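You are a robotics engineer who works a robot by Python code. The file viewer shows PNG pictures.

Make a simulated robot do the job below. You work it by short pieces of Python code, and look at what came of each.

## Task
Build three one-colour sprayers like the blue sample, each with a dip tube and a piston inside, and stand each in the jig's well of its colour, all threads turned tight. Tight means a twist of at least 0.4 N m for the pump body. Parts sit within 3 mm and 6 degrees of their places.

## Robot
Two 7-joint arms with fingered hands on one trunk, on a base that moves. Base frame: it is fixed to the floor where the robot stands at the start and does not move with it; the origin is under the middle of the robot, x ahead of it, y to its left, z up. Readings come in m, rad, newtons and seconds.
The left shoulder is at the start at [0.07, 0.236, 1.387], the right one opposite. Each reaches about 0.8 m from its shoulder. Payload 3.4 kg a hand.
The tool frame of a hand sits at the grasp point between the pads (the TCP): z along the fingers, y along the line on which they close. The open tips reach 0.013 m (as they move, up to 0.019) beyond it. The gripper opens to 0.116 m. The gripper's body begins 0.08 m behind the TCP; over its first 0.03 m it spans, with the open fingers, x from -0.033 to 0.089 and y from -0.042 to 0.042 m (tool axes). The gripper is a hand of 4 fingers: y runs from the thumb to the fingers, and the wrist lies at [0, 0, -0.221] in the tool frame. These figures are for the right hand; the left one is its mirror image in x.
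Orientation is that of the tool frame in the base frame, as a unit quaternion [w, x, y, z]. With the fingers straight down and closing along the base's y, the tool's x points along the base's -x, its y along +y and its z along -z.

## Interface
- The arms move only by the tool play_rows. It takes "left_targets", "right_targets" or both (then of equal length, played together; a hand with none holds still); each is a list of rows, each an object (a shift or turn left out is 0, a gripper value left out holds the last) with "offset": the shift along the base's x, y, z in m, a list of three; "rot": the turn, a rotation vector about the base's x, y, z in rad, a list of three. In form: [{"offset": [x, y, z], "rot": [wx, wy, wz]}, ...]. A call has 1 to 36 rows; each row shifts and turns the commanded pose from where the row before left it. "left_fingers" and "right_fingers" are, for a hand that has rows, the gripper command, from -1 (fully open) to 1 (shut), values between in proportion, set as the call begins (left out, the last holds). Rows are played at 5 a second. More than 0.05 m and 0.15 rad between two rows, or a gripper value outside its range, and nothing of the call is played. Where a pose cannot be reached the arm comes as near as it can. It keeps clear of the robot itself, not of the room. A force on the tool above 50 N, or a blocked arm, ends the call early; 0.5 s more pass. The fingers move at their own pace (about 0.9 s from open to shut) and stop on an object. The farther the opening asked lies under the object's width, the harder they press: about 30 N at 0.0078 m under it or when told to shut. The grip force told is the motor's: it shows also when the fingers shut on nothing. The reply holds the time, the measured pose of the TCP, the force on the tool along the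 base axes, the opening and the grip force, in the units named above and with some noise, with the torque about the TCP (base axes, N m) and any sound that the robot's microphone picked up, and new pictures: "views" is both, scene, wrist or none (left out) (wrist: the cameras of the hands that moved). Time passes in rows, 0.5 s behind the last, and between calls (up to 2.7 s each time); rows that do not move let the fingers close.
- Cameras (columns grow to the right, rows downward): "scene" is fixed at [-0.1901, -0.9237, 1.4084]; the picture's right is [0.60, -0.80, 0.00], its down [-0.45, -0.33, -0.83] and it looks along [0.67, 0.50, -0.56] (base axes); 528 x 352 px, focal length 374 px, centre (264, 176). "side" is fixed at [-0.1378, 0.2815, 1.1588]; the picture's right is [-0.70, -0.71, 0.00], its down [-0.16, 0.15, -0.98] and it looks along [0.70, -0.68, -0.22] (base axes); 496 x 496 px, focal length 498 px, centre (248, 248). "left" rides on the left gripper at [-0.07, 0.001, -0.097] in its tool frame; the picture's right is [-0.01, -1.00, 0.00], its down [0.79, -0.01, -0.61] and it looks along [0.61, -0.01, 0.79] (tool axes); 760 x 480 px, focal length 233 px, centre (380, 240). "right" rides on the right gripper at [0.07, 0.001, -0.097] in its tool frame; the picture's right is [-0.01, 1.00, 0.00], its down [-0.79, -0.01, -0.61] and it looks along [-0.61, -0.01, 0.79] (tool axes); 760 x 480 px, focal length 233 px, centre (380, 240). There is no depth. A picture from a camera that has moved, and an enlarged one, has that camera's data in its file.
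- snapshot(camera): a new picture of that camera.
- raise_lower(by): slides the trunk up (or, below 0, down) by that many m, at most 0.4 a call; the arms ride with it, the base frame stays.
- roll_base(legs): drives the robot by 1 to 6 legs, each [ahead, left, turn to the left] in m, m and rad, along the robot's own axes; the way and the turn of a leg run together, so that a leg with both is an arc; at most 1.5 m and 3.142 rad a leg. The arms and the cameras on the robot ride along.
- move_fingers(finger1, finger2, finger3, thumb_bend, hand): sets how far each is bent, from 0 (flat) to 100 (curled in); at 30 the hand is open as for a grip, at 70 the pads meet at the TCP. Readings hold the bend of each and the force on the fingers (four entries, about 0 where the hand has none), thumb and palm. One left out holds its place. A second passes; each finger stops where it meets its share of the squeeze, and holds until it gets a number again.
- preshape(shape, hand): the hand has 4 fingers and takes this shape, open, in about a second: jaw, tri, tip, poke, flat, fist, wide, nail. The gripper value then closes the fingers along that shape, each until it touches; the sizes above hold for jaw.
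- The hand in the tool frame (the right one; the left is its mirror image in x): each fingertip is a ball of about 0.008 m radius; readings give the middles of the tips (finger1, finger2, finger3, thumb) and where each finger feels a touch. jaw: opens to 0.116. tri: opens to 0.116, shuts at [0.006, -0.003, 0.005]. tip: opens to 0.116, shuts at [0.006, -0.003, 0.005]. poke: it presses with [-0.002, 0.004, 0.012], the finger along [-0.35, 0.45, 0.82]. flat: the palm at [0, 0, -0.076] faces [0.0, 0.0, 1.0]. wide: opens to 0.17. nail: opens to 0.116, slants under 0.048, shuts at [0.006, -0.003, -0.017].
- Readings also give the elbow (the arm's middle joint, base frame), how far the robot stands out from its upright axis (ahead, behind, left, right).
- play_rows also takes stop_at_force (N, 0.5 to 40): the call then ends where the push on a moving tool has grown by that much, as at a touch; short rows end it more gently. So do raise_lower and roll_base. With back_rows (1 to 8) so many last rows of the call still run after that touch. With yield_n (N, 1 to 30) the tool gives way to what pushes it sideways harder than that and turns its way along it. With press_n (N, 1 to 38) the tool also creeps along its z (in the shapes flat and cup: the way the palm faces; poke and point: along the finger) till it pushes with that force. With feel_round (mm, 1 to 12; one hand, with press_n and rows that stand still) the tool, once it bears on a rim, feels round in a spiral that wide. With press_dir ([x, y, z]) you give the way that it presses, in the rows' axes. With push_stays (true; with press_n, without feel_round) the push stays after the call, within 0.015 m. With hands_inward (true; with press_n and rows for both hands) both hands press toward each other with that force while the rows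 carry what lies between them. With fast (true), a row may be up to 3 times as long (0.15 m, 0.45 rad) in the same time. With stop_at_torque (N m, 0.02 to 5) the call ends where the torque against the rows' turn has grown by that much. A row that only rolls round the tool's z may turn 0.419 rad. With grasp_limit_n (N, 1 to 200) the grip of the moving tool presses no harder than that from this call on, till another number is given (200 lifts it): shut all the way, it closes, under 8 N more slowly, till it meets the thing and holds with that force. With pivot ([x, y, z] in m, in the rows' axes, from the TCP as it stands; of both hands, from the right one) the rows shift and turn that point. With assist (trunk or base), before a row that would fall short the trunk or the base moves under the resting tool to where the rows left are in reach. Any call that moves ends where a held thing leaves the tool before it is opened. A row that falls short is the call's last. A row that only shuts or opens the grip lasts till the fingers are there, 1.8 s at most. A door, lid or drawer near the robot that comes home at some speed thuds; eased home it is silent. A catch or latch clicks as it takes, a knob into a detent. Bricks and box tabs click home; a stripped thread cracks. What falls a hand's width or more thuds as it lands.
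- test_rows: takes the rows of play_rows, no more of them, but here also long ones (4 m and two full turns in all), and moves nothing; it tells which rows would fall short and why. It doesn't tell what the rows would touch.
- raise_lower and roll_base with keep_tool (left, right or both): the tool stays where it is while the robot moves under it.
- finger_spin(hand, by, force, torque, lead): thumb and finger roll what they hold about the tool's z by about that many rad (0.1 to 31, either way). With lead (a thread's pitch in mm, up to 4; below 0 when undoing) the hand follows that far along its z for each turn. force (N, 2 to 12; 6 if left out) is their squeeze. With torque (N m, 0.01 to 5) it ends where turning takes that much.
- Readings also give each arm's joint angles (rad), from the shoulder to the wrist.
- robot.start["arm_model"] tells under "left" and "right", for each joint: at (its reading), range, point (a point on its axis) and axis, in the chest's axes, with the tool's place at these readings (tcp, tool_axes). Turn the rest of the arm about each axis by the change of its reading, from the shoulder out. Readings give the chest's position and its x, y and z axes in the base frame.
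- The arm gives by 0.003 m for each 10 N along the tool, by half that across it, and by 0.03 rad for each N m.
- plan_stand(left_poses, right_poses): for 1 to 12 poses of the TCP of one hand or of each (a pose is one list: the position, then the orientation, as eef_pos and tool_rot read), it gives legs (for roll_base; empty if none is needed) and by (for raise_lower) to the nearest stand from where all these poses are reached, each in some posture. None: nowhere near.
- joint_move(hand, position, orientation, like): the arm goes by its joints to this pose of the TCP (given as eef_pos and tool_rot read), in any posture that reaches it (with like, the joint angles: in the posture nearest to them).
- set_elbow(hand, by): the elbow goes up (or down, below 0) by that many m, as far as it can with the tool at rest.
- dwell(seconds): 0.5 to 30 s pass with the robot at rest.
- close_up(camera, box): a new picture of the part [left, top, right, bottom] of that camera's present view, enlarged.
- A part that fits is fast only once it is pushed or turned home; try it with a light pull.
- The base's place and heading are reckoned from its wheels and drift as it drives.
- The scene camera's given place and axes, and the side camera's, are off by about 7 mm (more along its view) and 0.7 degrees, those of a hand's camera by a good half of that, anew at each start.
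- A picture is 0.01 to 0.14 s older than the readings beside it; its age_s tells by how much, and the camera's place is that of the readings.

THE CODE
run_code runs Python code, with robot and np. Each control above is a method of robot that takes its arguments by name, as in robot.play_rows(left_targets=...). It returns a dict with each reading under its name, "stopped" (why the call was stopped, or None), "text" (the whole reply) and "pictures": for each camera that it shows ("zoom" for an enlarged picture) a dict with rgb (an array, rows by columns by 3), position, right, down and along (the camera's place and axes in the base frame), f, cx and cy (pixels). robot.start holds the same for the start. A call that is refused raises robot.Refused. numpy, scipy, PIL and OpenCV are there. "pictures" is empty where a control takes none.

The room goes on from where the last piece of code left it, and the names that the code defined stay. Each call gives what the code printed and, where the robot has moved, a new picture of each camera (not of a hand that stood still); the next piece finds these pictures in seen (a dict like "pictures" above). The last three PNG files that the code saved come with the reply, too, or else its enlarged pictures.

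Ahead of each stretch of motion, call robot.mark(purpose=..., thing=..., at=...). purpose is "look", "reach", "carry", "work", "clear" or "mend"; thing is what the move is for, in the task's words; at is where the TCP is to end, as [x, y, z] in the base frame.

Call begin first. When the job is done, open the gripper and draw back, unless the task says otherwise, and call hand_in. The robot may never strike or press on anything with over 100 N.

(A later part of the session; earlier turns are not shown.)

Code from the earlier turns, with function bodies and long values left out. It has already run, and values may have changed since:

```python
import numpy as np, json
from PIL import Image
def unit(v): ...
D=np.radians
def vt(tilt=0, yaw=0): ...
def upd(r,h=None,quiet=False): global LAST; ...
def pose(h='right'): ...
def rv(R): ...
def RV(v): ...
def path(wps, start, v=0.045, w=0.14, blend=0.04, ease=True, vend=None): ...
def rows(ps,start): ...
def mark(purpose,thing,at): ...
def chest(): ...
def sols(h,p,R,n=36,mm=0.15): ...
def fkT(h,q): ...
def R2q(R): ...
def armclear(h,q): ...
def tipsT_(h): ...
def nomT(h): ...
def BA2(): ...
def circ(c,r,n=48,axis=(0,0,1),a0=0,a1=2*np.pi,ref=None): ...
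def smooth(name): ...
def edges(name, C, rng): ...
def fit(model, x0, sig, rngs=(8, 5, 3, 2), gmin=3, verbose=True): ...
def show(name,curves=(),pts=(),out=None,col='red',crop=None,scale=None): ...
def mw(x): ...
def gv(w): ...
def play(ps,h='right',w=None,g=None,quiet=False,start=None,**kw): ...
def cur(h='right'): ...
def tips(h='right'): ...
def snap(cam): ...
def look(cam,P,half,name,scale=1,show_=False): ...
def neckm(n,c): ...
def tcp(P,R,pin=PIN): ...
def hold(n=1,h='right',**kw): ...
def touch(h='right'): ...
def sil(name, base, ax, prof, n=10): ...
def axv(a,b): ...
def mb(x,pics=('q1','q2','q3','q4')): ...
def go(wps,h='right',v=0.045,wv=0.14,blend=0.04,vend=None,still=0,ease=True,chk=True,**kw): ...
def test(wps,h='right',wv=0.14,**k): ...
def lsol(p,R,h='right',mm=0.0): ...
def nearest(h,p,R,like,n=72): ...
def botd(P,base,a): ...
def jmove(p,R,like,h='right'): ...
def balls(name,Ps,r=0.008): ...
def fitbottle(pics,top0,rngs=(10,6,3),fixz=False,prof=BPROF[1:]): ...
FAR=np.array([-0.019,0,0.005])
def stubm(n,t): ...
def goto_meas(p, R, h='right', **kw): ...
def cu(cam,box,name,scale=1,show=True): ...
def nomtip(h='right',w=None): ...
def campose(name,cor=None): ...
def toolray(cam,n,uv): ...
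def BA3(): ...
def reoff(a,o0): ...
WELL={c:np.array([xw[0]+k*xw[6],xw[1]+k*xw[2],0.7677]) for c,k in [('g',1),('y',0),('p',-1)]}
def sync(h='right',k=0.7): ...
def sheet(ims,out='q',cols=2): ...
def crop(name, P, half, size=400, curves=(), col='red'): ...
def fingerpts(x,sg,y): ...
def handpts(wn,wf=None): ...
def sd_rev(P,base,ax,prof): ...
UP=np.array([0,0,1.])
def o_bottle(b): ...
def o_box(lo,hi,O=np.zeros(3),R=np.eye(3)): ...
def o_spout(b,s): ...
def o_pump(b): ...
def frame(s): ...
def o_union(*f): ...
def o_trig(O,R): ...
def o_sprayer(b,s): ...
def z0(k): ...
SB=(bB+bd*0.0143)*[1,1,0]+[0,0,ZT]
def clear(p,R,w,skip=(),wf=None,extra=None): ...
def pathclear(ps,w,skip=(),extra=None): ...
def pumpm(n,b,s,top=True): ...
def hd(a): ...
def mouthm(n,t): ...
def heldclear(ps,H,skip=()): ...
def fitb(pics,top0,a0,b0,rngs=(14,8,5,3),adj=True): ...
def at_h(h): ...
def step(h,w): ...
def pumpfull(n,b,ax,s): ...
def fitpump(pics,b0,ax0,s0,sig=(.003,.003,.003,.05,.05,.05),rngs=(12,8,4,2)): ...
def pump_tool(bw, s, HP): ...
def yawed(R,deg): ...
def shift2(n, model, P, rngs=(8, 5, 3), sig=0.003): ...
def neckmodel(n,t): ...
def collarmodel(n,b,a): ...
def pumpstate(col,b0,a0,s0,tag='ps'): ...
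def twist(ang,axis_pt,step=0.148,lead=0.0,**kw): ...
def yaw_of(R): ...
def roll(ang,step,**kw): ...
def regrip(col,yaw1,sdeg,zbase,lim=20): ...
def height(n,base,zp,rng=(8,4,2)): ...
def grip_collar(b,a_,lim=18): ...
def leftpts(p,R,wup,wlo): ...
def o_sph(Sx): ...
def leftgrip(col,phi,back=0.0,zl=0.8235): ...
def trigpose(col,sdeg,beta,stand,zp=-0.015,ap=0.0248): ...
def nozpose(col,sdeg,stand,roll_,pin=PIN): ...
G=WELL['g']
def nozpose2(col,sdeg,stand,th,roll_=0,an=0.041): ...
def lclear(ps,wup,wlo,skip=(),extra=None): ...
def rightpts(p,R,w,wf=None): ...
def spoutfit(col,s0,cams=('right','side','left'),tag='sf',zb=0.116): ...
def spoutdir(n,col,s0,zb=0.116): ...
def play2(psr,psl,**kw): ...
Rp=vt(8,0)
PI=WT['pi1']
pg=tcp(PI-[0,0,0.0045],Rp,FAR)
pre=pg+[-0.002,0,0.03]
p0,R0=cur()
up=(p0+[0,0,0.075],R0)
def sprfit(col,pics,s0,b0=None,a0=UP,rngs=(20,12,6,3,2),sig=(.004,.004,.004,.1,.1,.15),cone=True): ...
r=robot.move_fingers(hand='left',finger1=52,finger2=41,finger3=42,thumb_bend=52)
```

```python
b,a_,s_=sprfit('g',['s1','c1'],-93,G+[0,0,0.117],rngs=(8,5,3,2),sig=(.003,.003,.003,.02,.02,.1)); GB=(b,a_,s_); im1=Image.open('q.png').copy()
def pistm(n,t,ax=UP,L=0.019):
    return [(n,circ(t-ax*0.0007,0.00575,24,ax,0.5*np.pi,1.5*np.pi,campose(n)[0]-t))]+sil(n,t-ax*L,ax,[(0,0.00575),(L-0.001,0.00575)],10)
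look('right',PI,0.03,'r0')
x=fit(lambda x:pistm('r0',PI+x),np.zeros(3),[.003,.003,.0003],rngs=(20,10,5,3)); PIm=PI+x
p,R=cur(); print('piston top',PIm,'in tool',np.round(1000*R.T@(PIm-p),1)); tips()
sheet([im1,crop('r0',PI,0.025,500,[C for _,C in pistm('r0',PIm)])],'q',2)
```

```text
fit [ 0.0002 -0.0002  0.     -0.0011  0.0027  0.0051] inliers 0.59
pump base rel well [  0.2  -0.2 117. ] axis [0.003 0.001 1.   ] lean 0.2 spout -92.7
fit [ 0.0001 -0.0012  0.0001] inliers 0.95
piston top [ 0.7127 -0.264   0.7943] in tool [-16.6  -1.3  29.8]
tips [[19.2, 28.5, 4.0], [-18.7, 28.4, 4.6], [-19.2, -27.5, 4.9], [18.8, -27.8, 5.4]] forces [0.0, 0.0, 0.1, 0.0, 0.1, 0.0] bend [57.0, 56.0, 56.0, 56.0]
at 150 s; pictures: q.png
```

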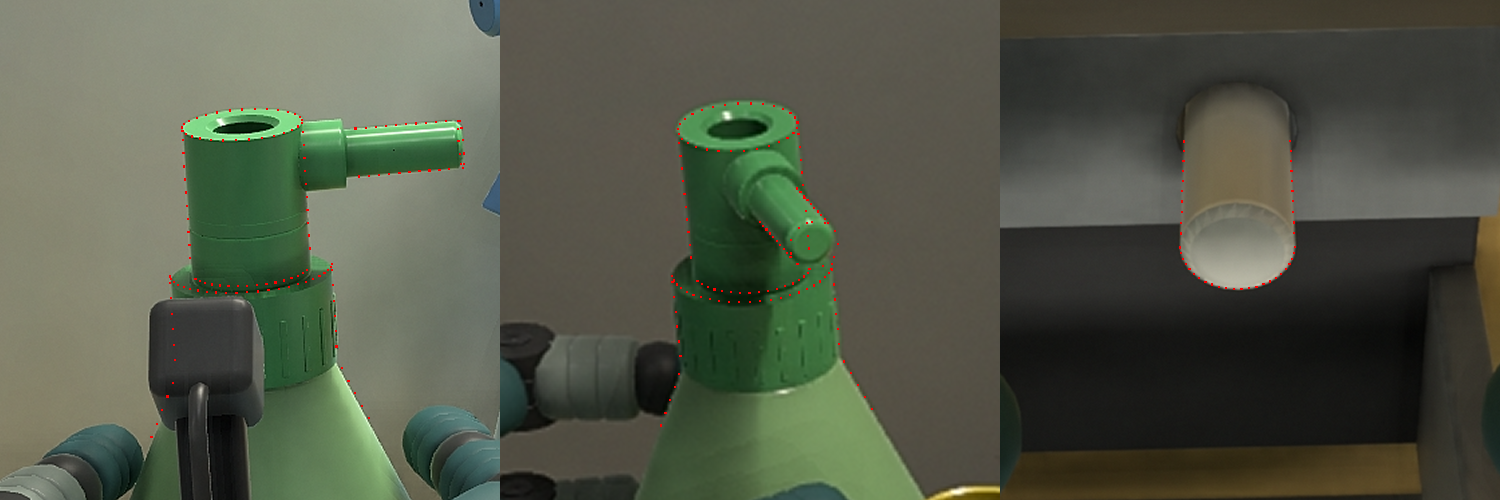

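```python
mark('reach','piston',pg)
pg=tcp(PIm-[0,0,0.0055],Rp,FAR)
r=go([(pg,Rp)],v=0.02,w=0.019); sync()
look('right',PIm,0.025,'r0'); x=fit(lambda x:pistm('r0',PIm+x),np.zeros(3),[.003,.003,.0003],rngs=(20,10,5,3)); PIm2=PIm+x
p,R=cur(); print('piston top',PIm2,'in tool',np.round(1000*R.T@(PIm2-p),1),'pinch-level',np.round(1000*R.T@(PIm2-[0,0,.0055]-p),1)); tips()
look('scene',PIm,0.03,'c0')
sheet([crop('r0',PIm,0.025,600,[C for _,C in pistm('r0',PIm2)]),crop('c0',PIm,0.03,600)],'q',2)
```

```text
right t=152.4 p [ 0.6929 -0.2632  0.7911] z [ 0.138 -0.006 -0.99 ] y [ 0.002  1.    -0.005] F [ 0.4 -0.5  0.5] M [ 0.01 -0.02 -0.01] w 0.0182 gf 0.1 
   q [ 0.55  1.44 -1.29  1.78  1.1  -0.81 -0.62] elbow [ 0.488 -0.417  1.208] chest z 1.2569 stopped None
   >> right joints allow a turn about the tool's z of: [3.665, -2.269] | stops so far: 1, the hardest at 55 N
   err mm [-0.2  0.8 -0. ] rot [-0.005  0.001 -0.002]
fit [0.0004 0.0002 0.    ] inliers 0.95
piston top [ 0.7131 -0.2638  0.7943] in tool [-20.4  -0.3  -0.4] pinch-level [-19.6  -0.3   5.1]
tips [[19.1, 17.3, 4.9], [-19.1, 17.7, 5.0], [-19.2, -17.2, 5.2], [19.4, -17.7, 4.8]] forces [0.0, 0.0, 0.0, 0.1, 0.0, 0.0] bend [64.0, 63.0, 63.0, 64.0]
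at 152 s; pictures: scene, right, side, q.png
```

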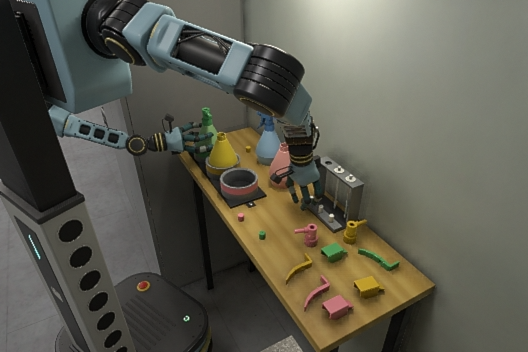

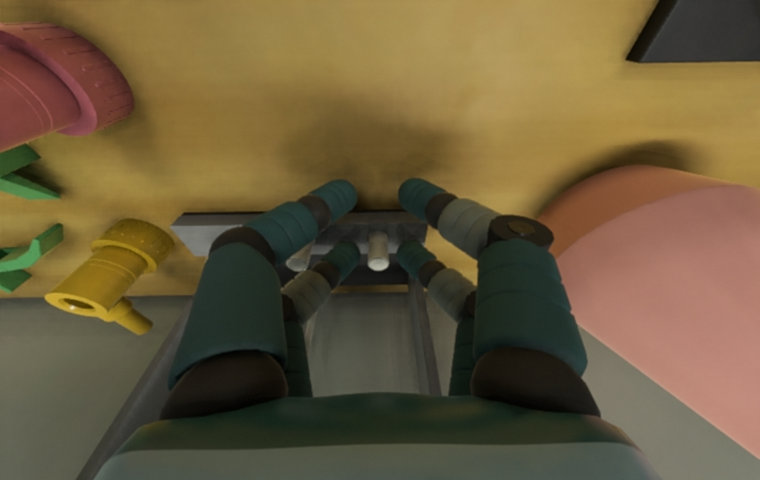

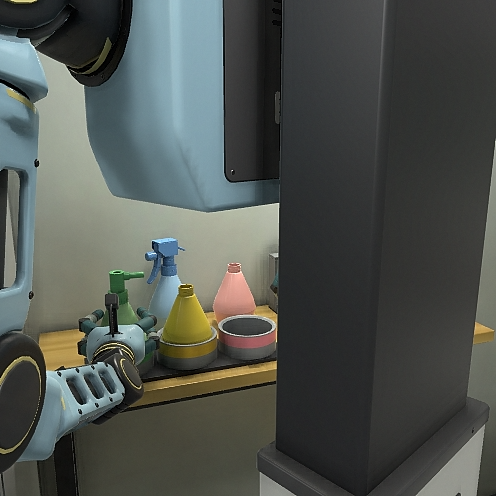

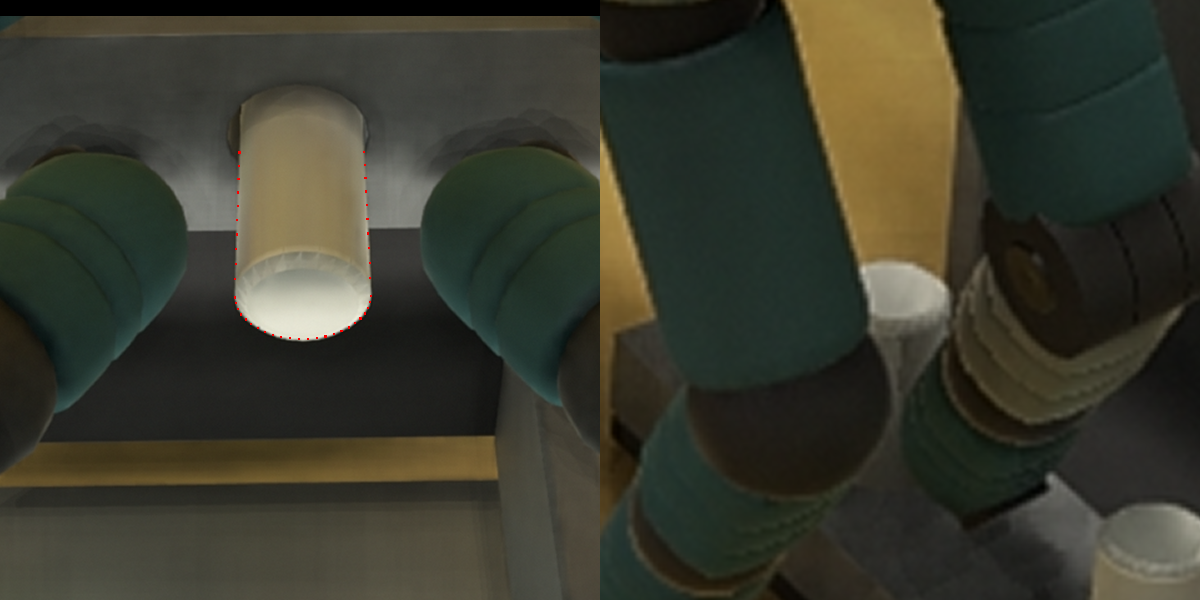

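```python
hold(2,g=1,grasp_limit_n=4); tips(); touch()
p0,R0=cur(); mark('carry','piston',p0+[0,0,0.035])
r=go([(p0+[0,0,0.035],R0)],v=0.015); sync(); tips()
look('right',p0+R0@FAR+[0,0,0.028],0.025,'r0'); look('scene',p0+R0@FAR+[0,0,0.025],0.03,'c0')
sheet([crop('r0',p0+R0@FAR+[0,0,0.028],0.025,600),crop('c0',p0+R0@FAR+[0,0,0.025],0.03,600)],'q',2)
```

```text
right t=153.8 p [ 0.6928 -0.2631  0.7911] z [ 0.138 -0.006 -0.99 ] y [ 0.002  1.    -0.005] F [ 0.1  0.4 -0.2] M [0.02 0.03 0.02] w 0.0008 gf 4.5 
   q [ 0.55  1.44 -1.29  1.78  1.1  -0.81 -0.62] elbow [ 0.488 -0.417  1.208] chest z 1.2569 stopped None
   >> right joints allow a turn about the tool's z of: [3.665, -2.269] | stops so far: 1, the hardest at 55 N
   err mm [-0.2  0.3 -0. ] rot [-0.004  0.001 -0.001]
tips [[19.5, 6.8, 4.5], [-18.8, 11.0, 4.9], [-18.8, -10.7, 5.4], [19.2, -5.3, 3.6]] forces [0.0, 4.1, 4.1, 0.0, 0.0, 0.0] bend [70.0, 68.0, 68.0, 70.0]
{'right_touch': [None, [-0.0197, 0.0055, 0.005], [-0.0202, -0.0055, 0.0053], None]}
right t=155.2 p [ 0.6936 -0.2633  0.8277] z [ 0.138 -0.006 -0.99 ] y [ 0.002  1.    -0.005] F [-0.1 -0.1  0.5] M [-0.   -0.02  0.01] w 0.0009 gf 4.6 
   q [ 0.58  1.53 -1.25  1.88  1.16 -0.87 -0.64] elbow [ 0.478 -0.427  1.232] chest z 1.2569 stopped None
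   >> right joints allow a turn about the tool's z of: [3.665, -2.269] | stops so far: 1, the hardest at 55 N
   err mm [0.5 0.1 1.6] rot [-0.004  0.001 -0.001]
tips [[19.5, 6.8, 4.5], [-18.8, 11.0, 4.9], [-18.8, -10.7, 5.4], [19.2, -5.3, 3.6]] forces [0.1, 4.1, 4.1, 0.0, 0.0, 0.0] bend [71.0, 68.0, 68.0, 70.0]
at 155 s; pictures: scene, right, side, q.png
```

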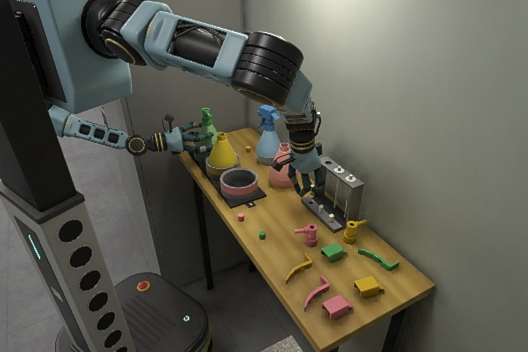

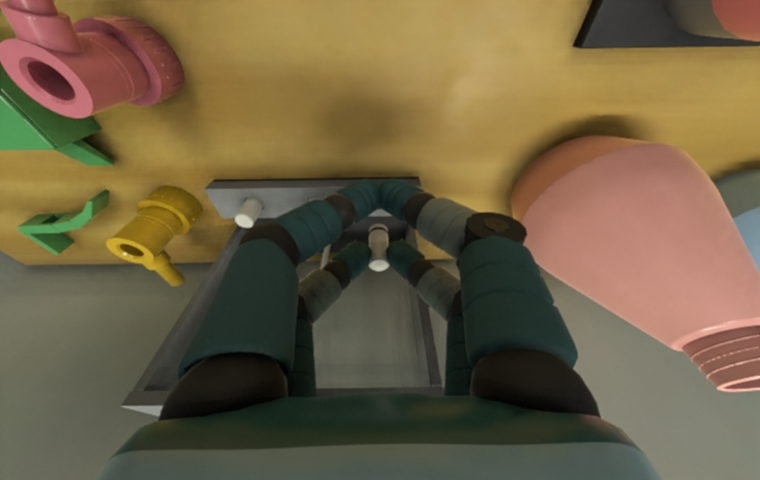

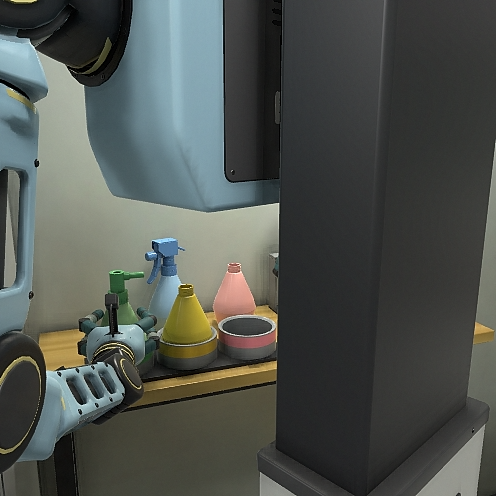

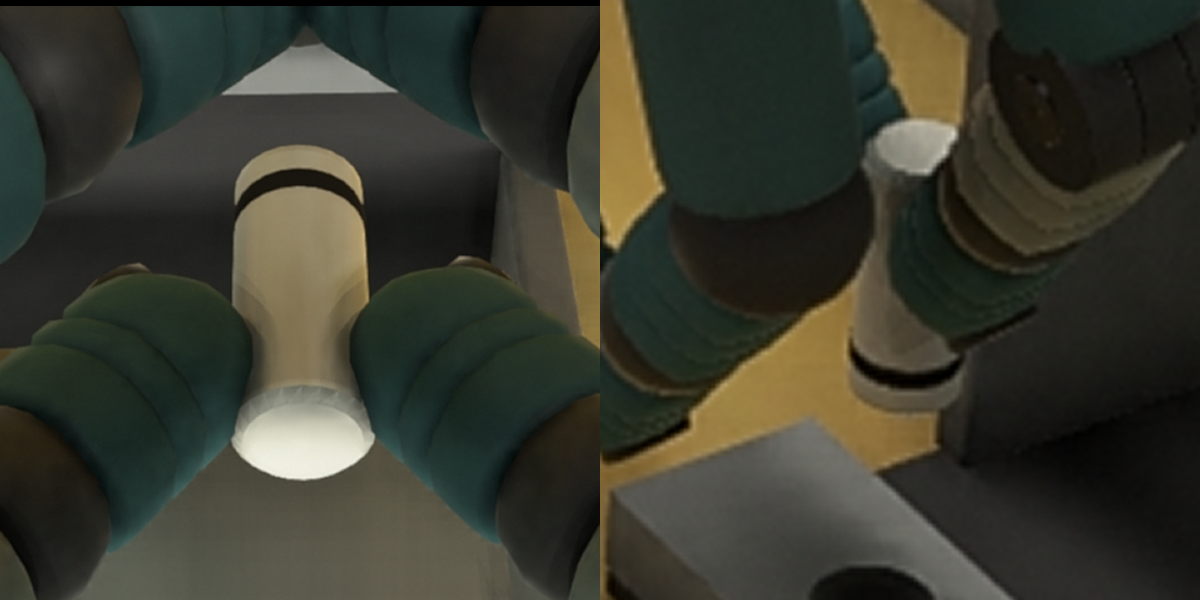

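```python
def pistfull(n,t,ax,L):
    o=campose(n)[0]; bt=t-ax*L
    return [(n,circ(t-ax*0.0007,0.00575,16,ax,0.62*np.pi,1.38*np.pi,o-t)),(n,circ(bt+ax*0.0005,0.0056,16,ax,-1.2,1.2,o-bt))]+sil(n,bt,ax,[(0.001,0.00575),(L-0.014,0.00575)],10)
p,R=cur(); t0=p+R@np.array([-0.0204,-0.0003,-0.0004])
m=lambda x:pistfull('r0',t0+x[:3],axv(x[3],x[4]),x[5])+pistfull('c0',t0+x[:3]+np.array([x[6],x[7],x[8]]),axv(x[3],x[4]),x[5])
x=fit(m,[0,0,0,0,0,0.030,0,0,0],[.0005,.0005,.0005,.03,.03,.003,.0015,.0015,.0015],rngs=(14,8,4,2)); mm=m(x); PL=x[5]
HPi=(R.T@(t0+x[:3]-p),R.T@axv(x[3],x[4])); print(HPi,PL)
sheet([crop(n,t0-[0,0,.012],0.025,600,[C for k,C in mm if k==n]) for n in('r0','c0')],'q2',2)
def piston_pose(top,HPi,R=Rp): return top-R@HPi[0],R
PT=GB[0]+GB[1]*0.052
pa,_=piston_pose(PT+[0,0,PL+0.007],HPi)
wps=[(p+[-0.03,0.0,0.07],R),(np.array([0.60,-0.14,1.0]),Rp),(pa+[0,-0.02,0.025],Rp),(pa,Rp)]
ps=path(wps,cur(),blend=[0.04,0.06,0.02,0]); LP=leftpts(*pose('left'),0.052,0.083)
print(len(ps),pathclear(ps,0.006,extra={'left':o_sph(LP)}),heldclear(ps,[[*(HPi[0]-HPi[1]*PL),0.006]]),robot.test_rows(right_targets=rows(ps,cur()))['text'].split('\n')[0])
print(pathclear([piston_pose(PT+[0,0,0.016],HPi)],0.006,extra={'left':o_sph(LP)}))
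```

```text
fit [ 0.0001  0.0003  0.0004 -0.0048  0.0071  0.0289  0.0032  0.0036  0.0004] inliers 0.66
(array([-0.0205,  0.    , -0.0008]), array([-0.1454,  0.0016, -0.9894])) 0.028908886961998732
15 {'gbot': 22, 'rack': 28} {'gbot': 2} every row is in reach
{'gbot': 3}
at 155 s; pictures: scene, side, q2.png
```

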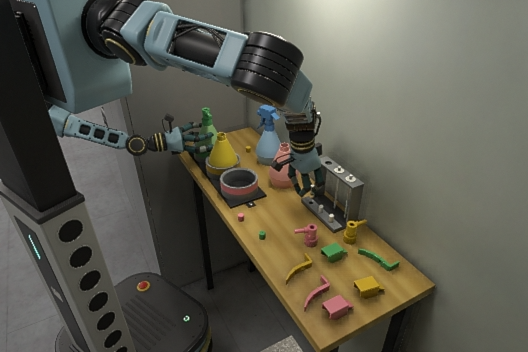

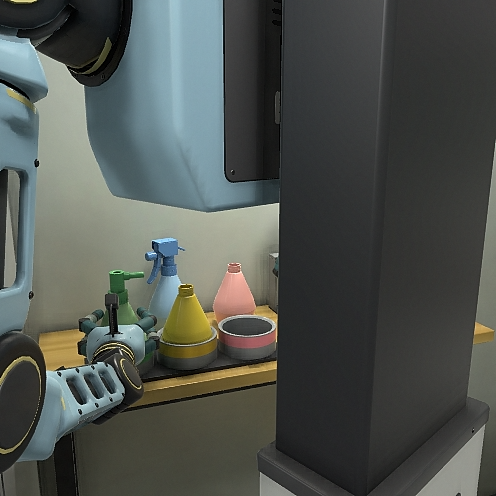

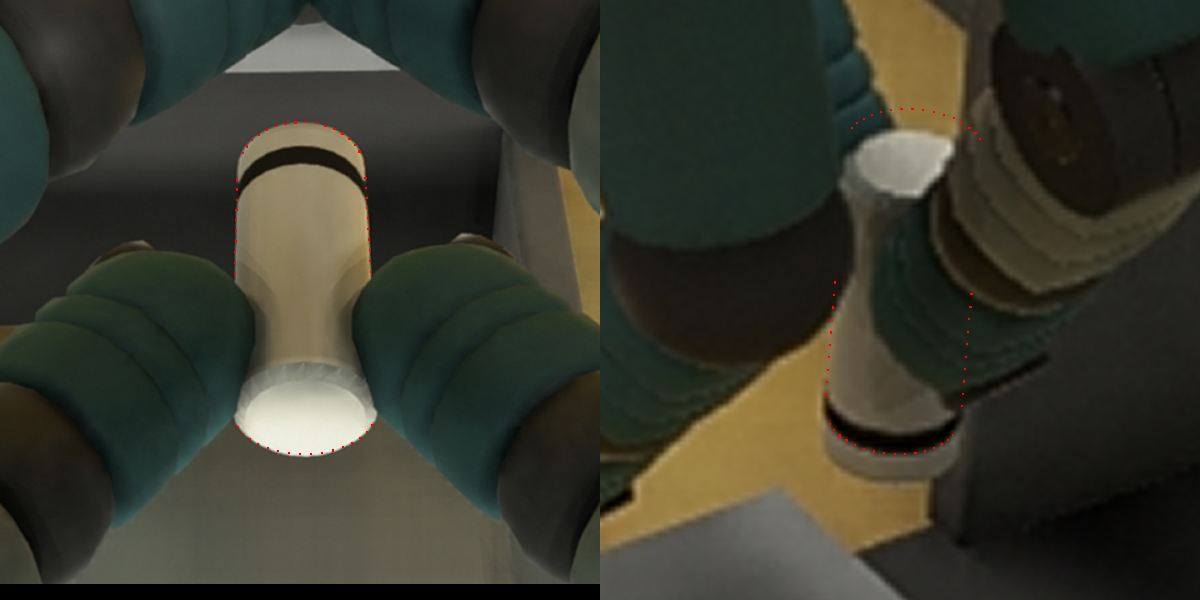

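```python
PL=0.030
pa,_=piston_pose(PT+[0,0,PL+0.007],HPi); wps[-1]=(pa,Rp)
mark('carry','piston',piston_pose(PT+[0,0,0.016],HPi)[0])
r=go(wps,blend=[0.04,0.06,0.02,0]); sync(); tips()
def boremodel(n,T,a=UP): return [(n,circ(T,0.012,30,a))]+sil(n,T-a*0.03,a,[(0,0.012),(0.012,0.012)],8)
def pist_rel(T,HPi,cams=('side','scene','right'),tag='pr'):
    p,R=cur(); t=p+R@HPi[0]; ax=R@HPi[1]; bt=t-ax*PL; ims=[]; rowsA=[]; bs=[]
    for cam in cams:
        n=tag+cam; look(cam,T+[0,0,0.008],0.03,n)
        xa,e1,e2=shift2(n,lambda d:boremodel(n,T+d),T,rngs=(14,8,4,2))
        xb,_,_=shift2(n,lambda d:pistfull(n,t+d,ax,PL)[1:],bt,rngs=(14,8,4,2))
        d=(xb[0]-xa[0]+(bt-T)@e1,xb[1]-xa[1]+(bt-T)@e2); print(cam,'pump',np.round(1000*xa,1),'piston',np.round(1000*xb,1),'rel',np.round(1000*np.array(d),1),'e1',np.round(e1,2),'e2',np.round(e2,2))
        rowsA+=[e1,e2]; bs+=list(d)
        ims.append(crop(n,T+[0,0,0.008],0.028,500,[C for _,C in boremodel(n,T+e1*xa[0]+e2*xa[1])+pistfull(n,t+e1*xb[0]+e2*xb[1],ax,PL)]))
    sheet(ims,'q',3); A=np.array(rowsA); d=np.linalg.lstsq(A,np.array(bs),rcond=None)[0]; print('piston bottom - bore top',np.round(1000*d,1),'res',np.round(1000*(A@d-bs),1)); return d
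d=pist_rel(PT,HPi)
```

```text
right t=159.4 p [0.5482 0.1257 0.9714] z [ 0.136  0.002 -0.991] y [0.001 1.    0.002] F [-0.1 -1.2  0.4] M [-0.01 -0.01 -0.01] w 0.0009 gf 3.9 
   q [ 1.16  0.42 -1.4   1.99  1.09 -1.75  0.34] elbow [ 0.6   -0.168  1.156] chest z 1.2575 stopped None
   >> right joints allow a turn about the tool's z of: [2.793, -3.491] | stops so far: 1, the hardest at 55 N
   err mm [-2.8 -1.   1.3] rot [ 0.002  0.003 -0.001]
tips [[19.5, 6.8, 4.5], [-18.8, 11.0, 4.9], [-18.8, -10.7, 5.4], [19.2, -5.3, 3.6]] forces [0.1, 4.0, 3.9, 0.0, 0.0, 0.1] bend [71.0, 68.0, 68.0, 71.0]
side pump [0.2 0. ] piston [-1.   0.6] rel [-0.4  7.7] e1 [-0.09 -1.    0.  ] e2 [ 0.26 -0.02  0.96]
scene pump [0.  0.5] piston [2.1 3.2] rel [0.2 9.4] e1 [ 0.94 -0.33  0.  ] e2 [0.13 0.37 0.92]
right pump [-1.3  0.2] piston [-0.1  1.3] rel [1.9 4.6] e1 [-0. -1.  0.] e2 [ 0.76 -0.    0.65]
piston bottom - bore top [-0.6 -0.6  9. ] res [ 1.   0.8 -0.6 -1.4 -1.4  0.8]
at 159 s; pictures: scene, right, left, side, q.png
```

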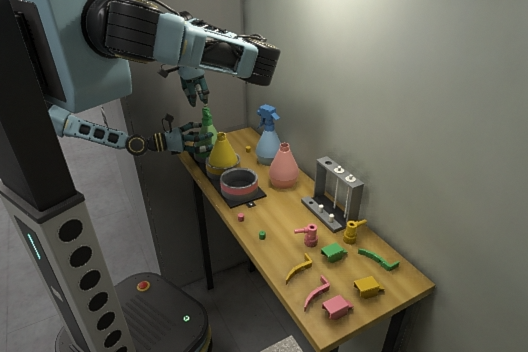

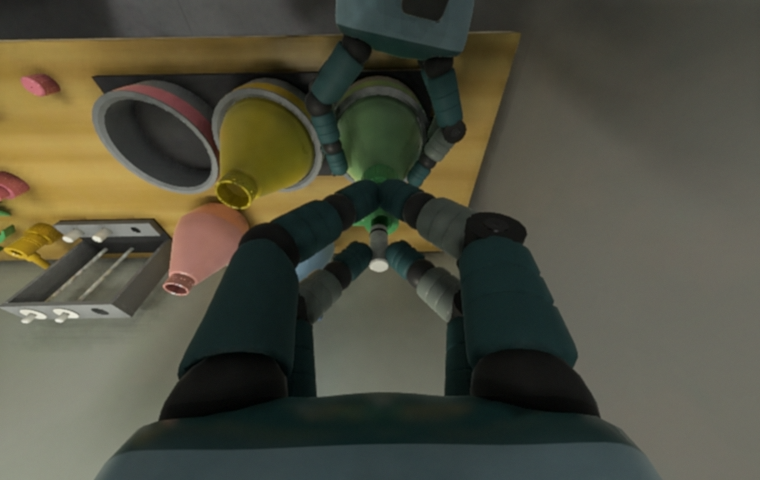

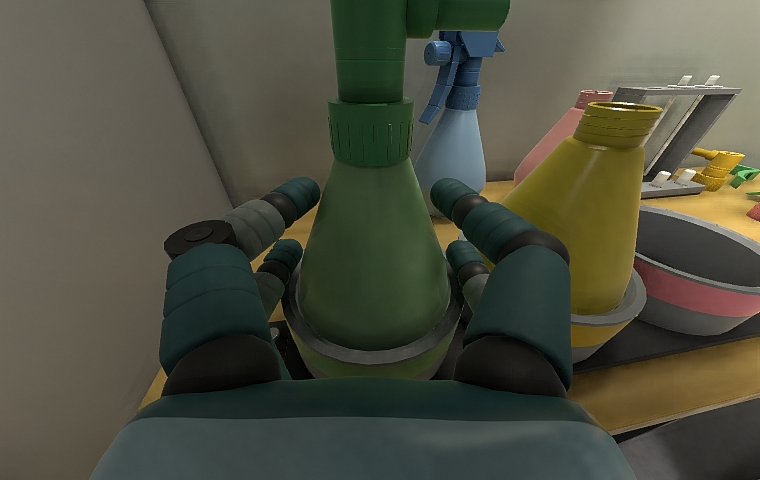

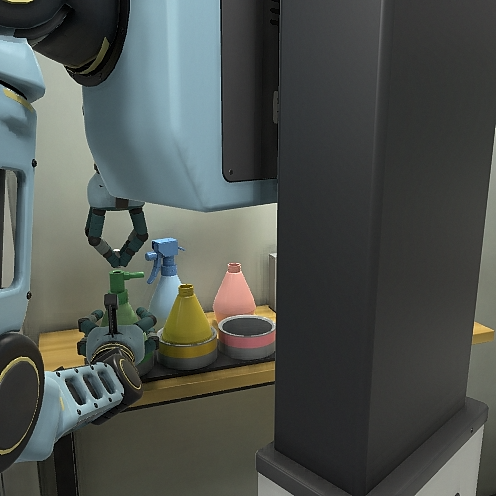

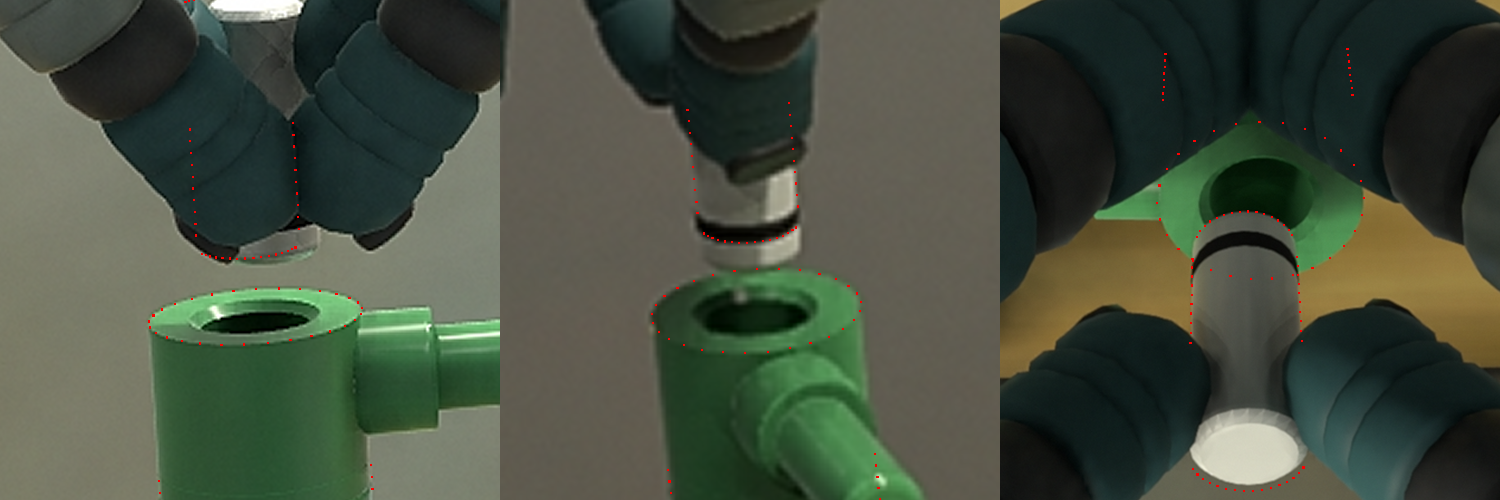

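```python
p0,R0=cur(); c=np.array([0.0005,0.0018,0])
ps=[(p0+c+[0,0,-0.002],R0),(p0+c+[0,0,-0.004],R0)]+[(p0+c+[0,0,-0.004-0.0025*k],R0) for k in range(1,8)]
mark('work','piston',ps[-1][0])
r=play(ps,stop_at_force=5); tips(); touch(); print('down',1000*(pose()[0]-p0))
ims=[crop(look(cam,PT+[0,0,0.008],0.03,'pr'+cam) and 'pr'+cam,PT+[0,0,0.008],0.028,500) for cam in('side','scene','right')]; sheet(ims,'q',3)
```

```text
right t=161.7 p [0.5496 0.1288 0.9472] z [ 0.136  0.004 -0.991] y [0.005 1.    0.005] F [ 0.1 -0.7  0.4] M [-0.03 -0.01 -0.01] w 0.0009 gf 3.8 
   q [ 1.13  0.41 -1.44  1.95  1.04 -1.71  0.33] elbow [ 0.595 -0.167  1.148] chest z 1.2575 stopped None
   >> right joints allow a turn about the tool's z of: [2.967, -3.491] | stops so far: 1, the hardest at 55 N
   err mm [ 0.   0.9 -2.3] rot [ 0.004  0.002 -0.004]
tips [[19.5, 6.8, 4.5], [-18.8, 11.0, 4.9], [-18.8, -10.7, 5.4], [19.2, -5.3, 3.6]] forces [0.0, 3.8, 4.1, 0.0, 0.0, 0.0] bend [71.0, 68.0, 68.0, 71.0]
{'right_touch': [None, [-0.0204, 0.0061, 0.0049], [-0.0201, -0.0045, 0.0047], None]}
down [  0.5463   2.735  -23.8172]
at 162 s; pictures: scene, right, side, q.png
```

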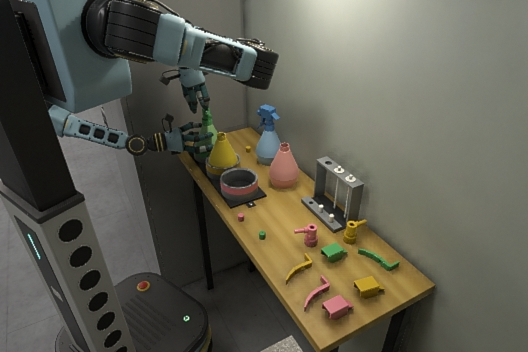

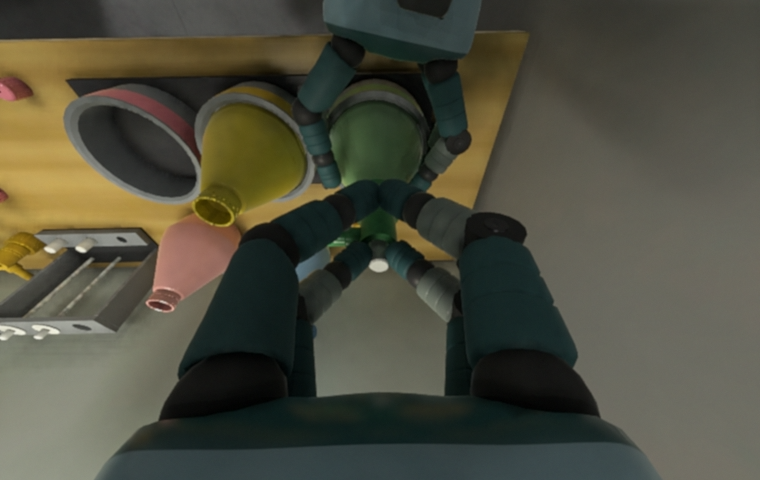

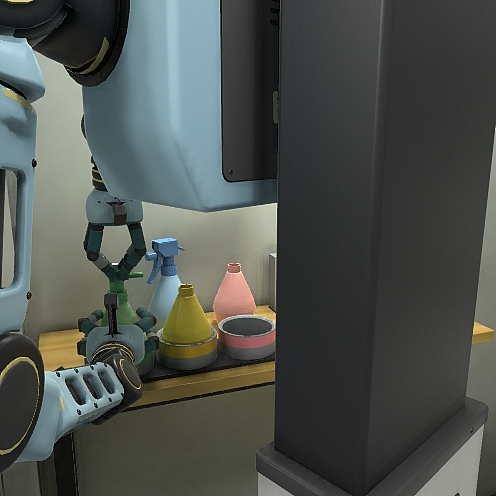

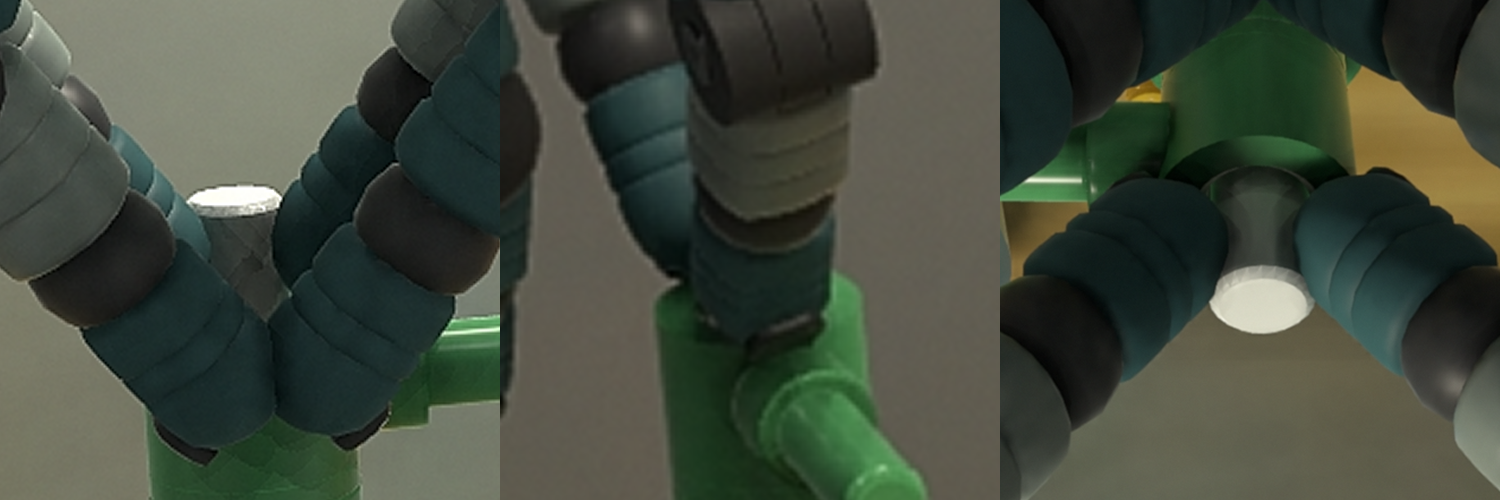

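```python
sync(); p0,R0=cur()
ps=[(p0+[0,0,-0.001*k],R0) for k in range(1,5)]
r=play(ps,stop_at_force=5); tips(); touch(); print('down',1000*(pose()[0]-p0))
ims=[crop(look(cam,PT+[0,0,0.008],0.03,'pr'+cam) and 'pr'+cam,PT+[0,0,0.008],0.028,500) for cam in('side','scene','right')]; sheet(ims,'q',3)
```

```text
right t=163.1 p [0.5507 0.1278 0.9486] z [ 0.138  0.002 -0.99 ] y [0.003 1.    0.003] F [-0.1 -0.7  1.9] M [-0.06 -0.04 -0.02] w 0.0008 gf 4.2 
   q [ 1.13  0.41 -1.44  1.94  1.04 -1.71  0.32] elbow [ 0.596 -0.165  1.15 ] chest z 1.2575 stopped stopped in row 4 (right hand): the force on the tool changed by as much as was asked; the commanded pose now lies on the row's line, as far along as the tool got
   >> right joints allow a turn about the tool's z of: [2.967, -3.491] | stops so far: 1, the hardest at 55 N | stopped in row 4 (right hand): the force on the tool changed by as much as was asked; the commanded pose now lies on the row's line, as far along as the tool got
tips [[19.5, 6.8, 4.5], [-18.8, 11.0, 4.9], [-18.8, -10.7, 5.4], [19.2, -5.3, 3.6]] forces [0.1, 4.3, 6.8, 0.0, 0.1, 0.0] bend [71.0, 68.0, 68.0, 71.0]
{'right_touch': [None, [-0.02, 0.0062, 0.0043], [-0.0194, -0.0082, 0.0085], None]}
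down [ 1.0888 -0.6654  0.7049]
at 163 s; pictures: scene, side, q.png
```

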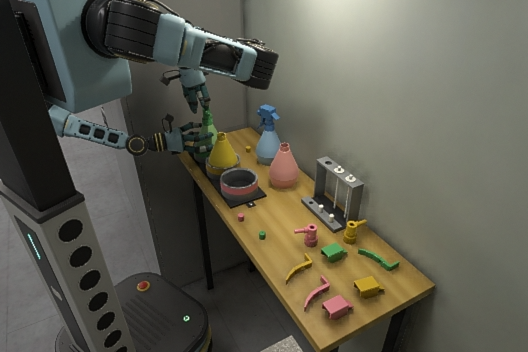

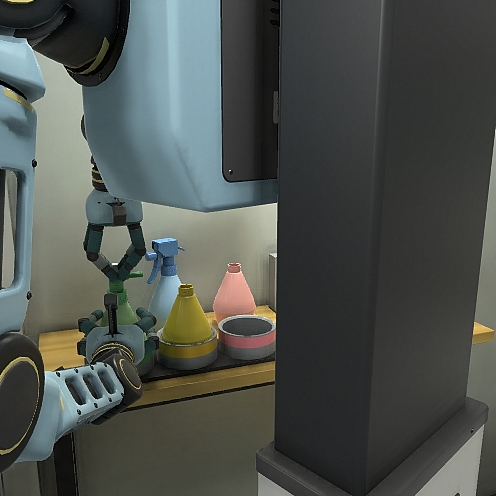

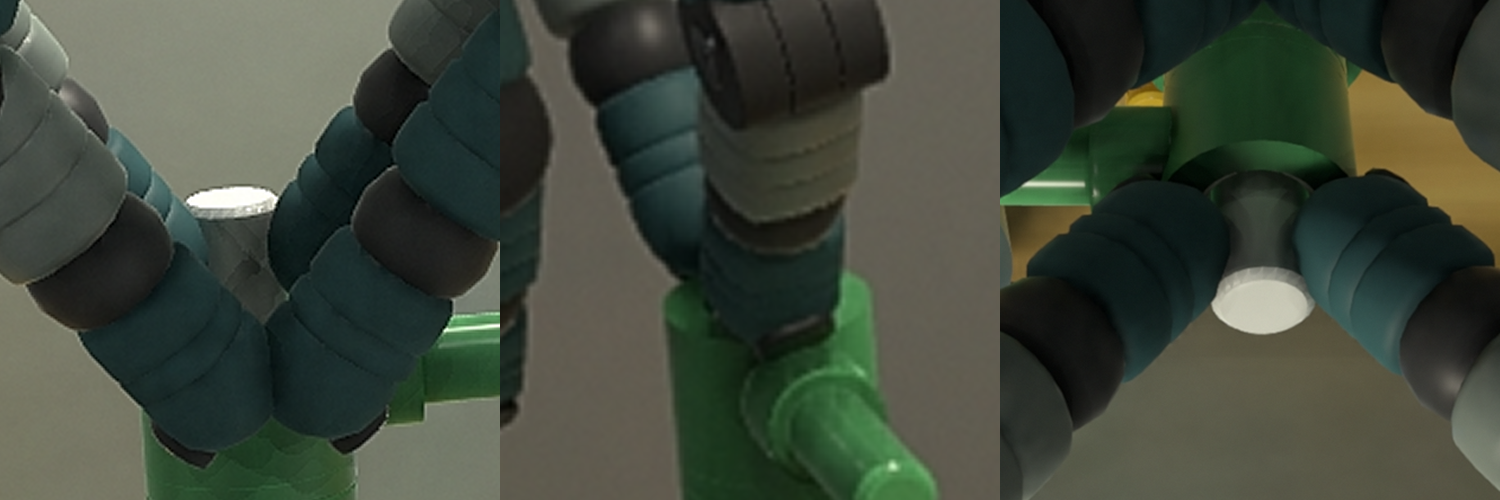

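```python
p0,R0=cur(); mark('clear','piston',p0+[0,0,0.024])
ps=[(p0+[0,0,0.0005],R0),(p0+[0,0,0.002],R0),(p0+[0,0,0.012],R0),(p0+[0,0,0.021],R0),(p0+[0,0,0.024],R0)]
r=play(ps,w=0.018); sync()
def pist_h(T,h0=0.013,cams=('side','scene'),tag='ph'):
    ims=[]
    for cam in cams:
        n=tag+cam; look(cam,T+[0,0,0.005],0.03,n)
        xa,e1,e2=shift2(n,lambda d:boremodel(n,T+d),T,rngs=(14,8,4,2)); t=T+[0,0,h0]
        pm=lambda d:pistm(n,t+d,UP,h0-0.002)
        xb,_,_=shift2(n,pm,t,rngs=(14,8,4,2))
        print(cam,'pump',np.round(1000*xa,1),'across %.1f'%(1000*(xb[0]-xa[0])),'proud %.1f'%(1000*(h0+(xb[1]-xa[1])/e2[2])))
        ims.append(crop(n,T+[0,0,0.005],0.028,500,[C for _,C in boremodel(n,T+e1*xa[0]+e2*xa[1])+pm(e1*xb[0]+e2*xb[1])]))
    sheet(ims,'q',3)
pist_h(PT,cams=('side','scene','right'))
```

```text
right t=165.1 p [0.5492 0.1288 0.9703] z [ 0.136  0.004 -0.991] y [0.001 1.    0.004] F [-0.1 -0.4  0.1] M [-0.03  0.01  0.01] w 0.0183 gf 0.1 
   q [ 1.16  0.41 -1.4   1.97  1.09 -1.76  0.33] elbow [ 0.596 -0.165  1.156] chest z 1.2575 stopped None
   >> right joints allow a turn about the tool's z of: [2.793, -3.491] | stops so far: 1, the hardest at 55 N
   err mm [-1.5  1.  -2.3] rot [0.001 0.002 0.002]
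side pump [-0.3  0.1] across 0.2 proud 12.1
scene pump [0.2 0.6] across -0.2 proud 12.2
right pump [-0.6  0.6] across -0.1 proud 11.3
at 165 s; pictures: scene, right, left, side, q.png
```

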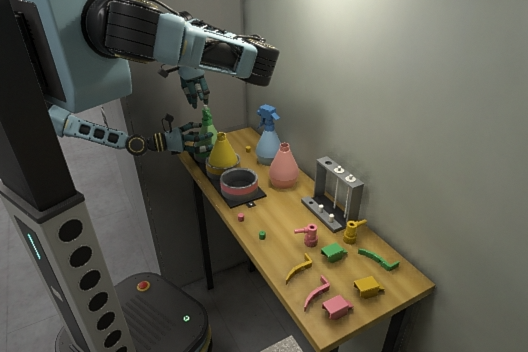

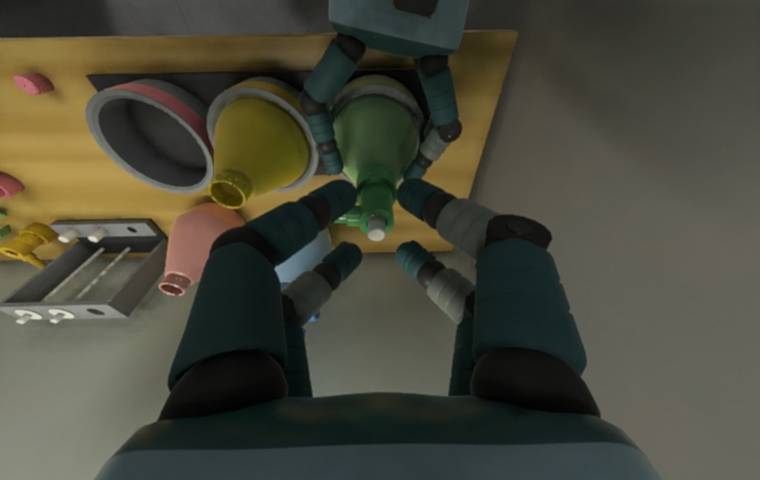

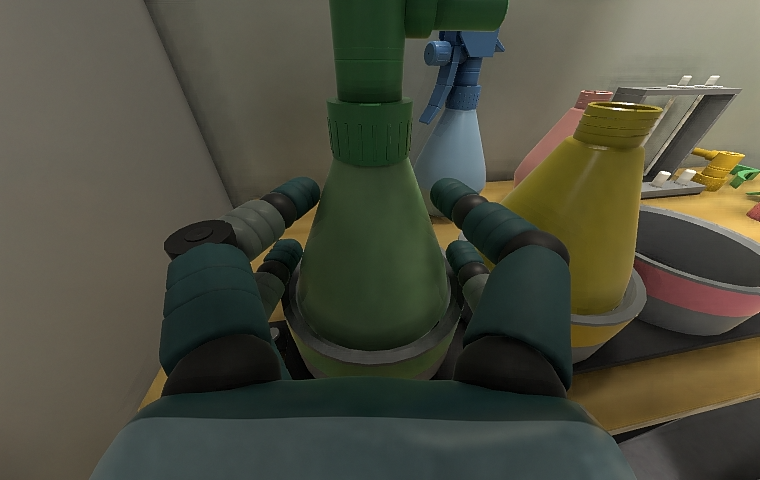

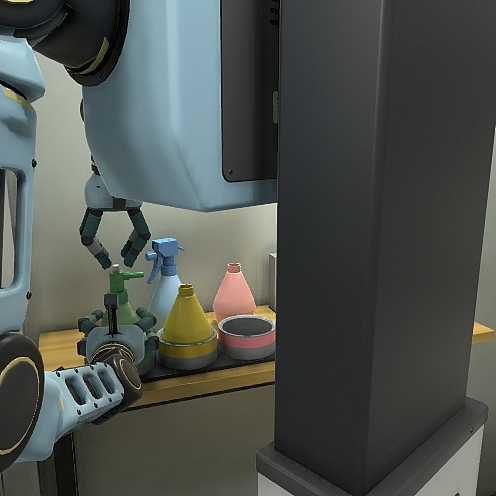

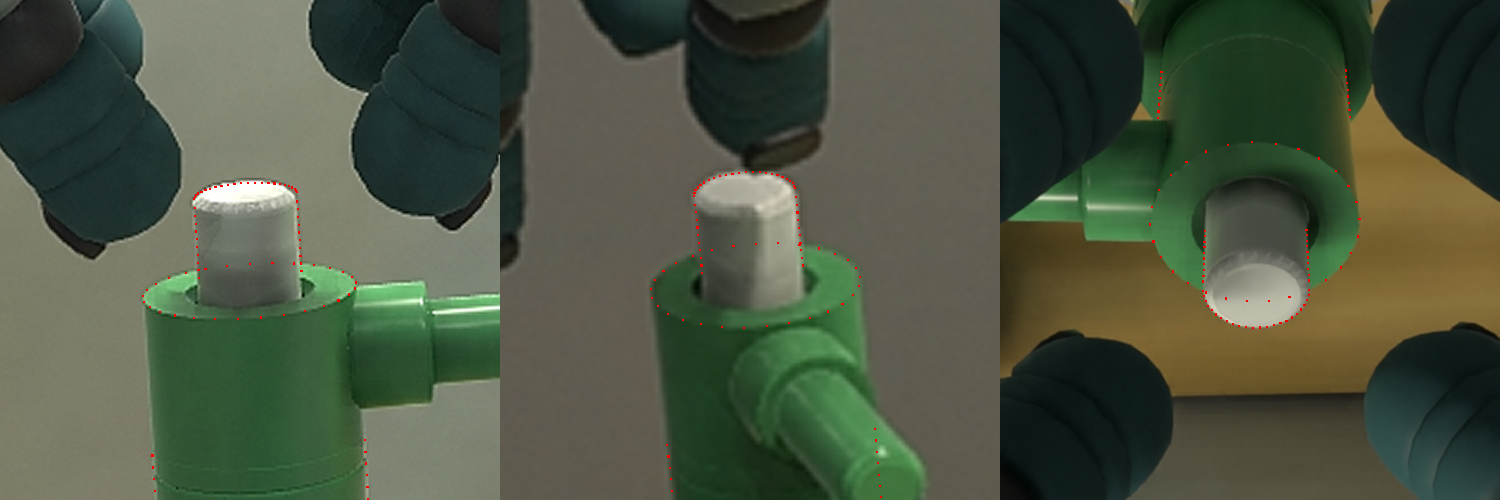

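```python
look('scene',[0.73,-0.52,0.768],0.05,'tg',2,show_=True); look('scene',[0.55,-0.48,0.768],0.07,'ty',2,show_=True)
look('side',SB[:2].tolist()+[0.915] if len(SB)>2 else [SB[0],SB[1],0.915],0.05,'sb',2,show_=True)
```

```text
at 165 s; pictures: tg.png, ty.png, sb.png
```

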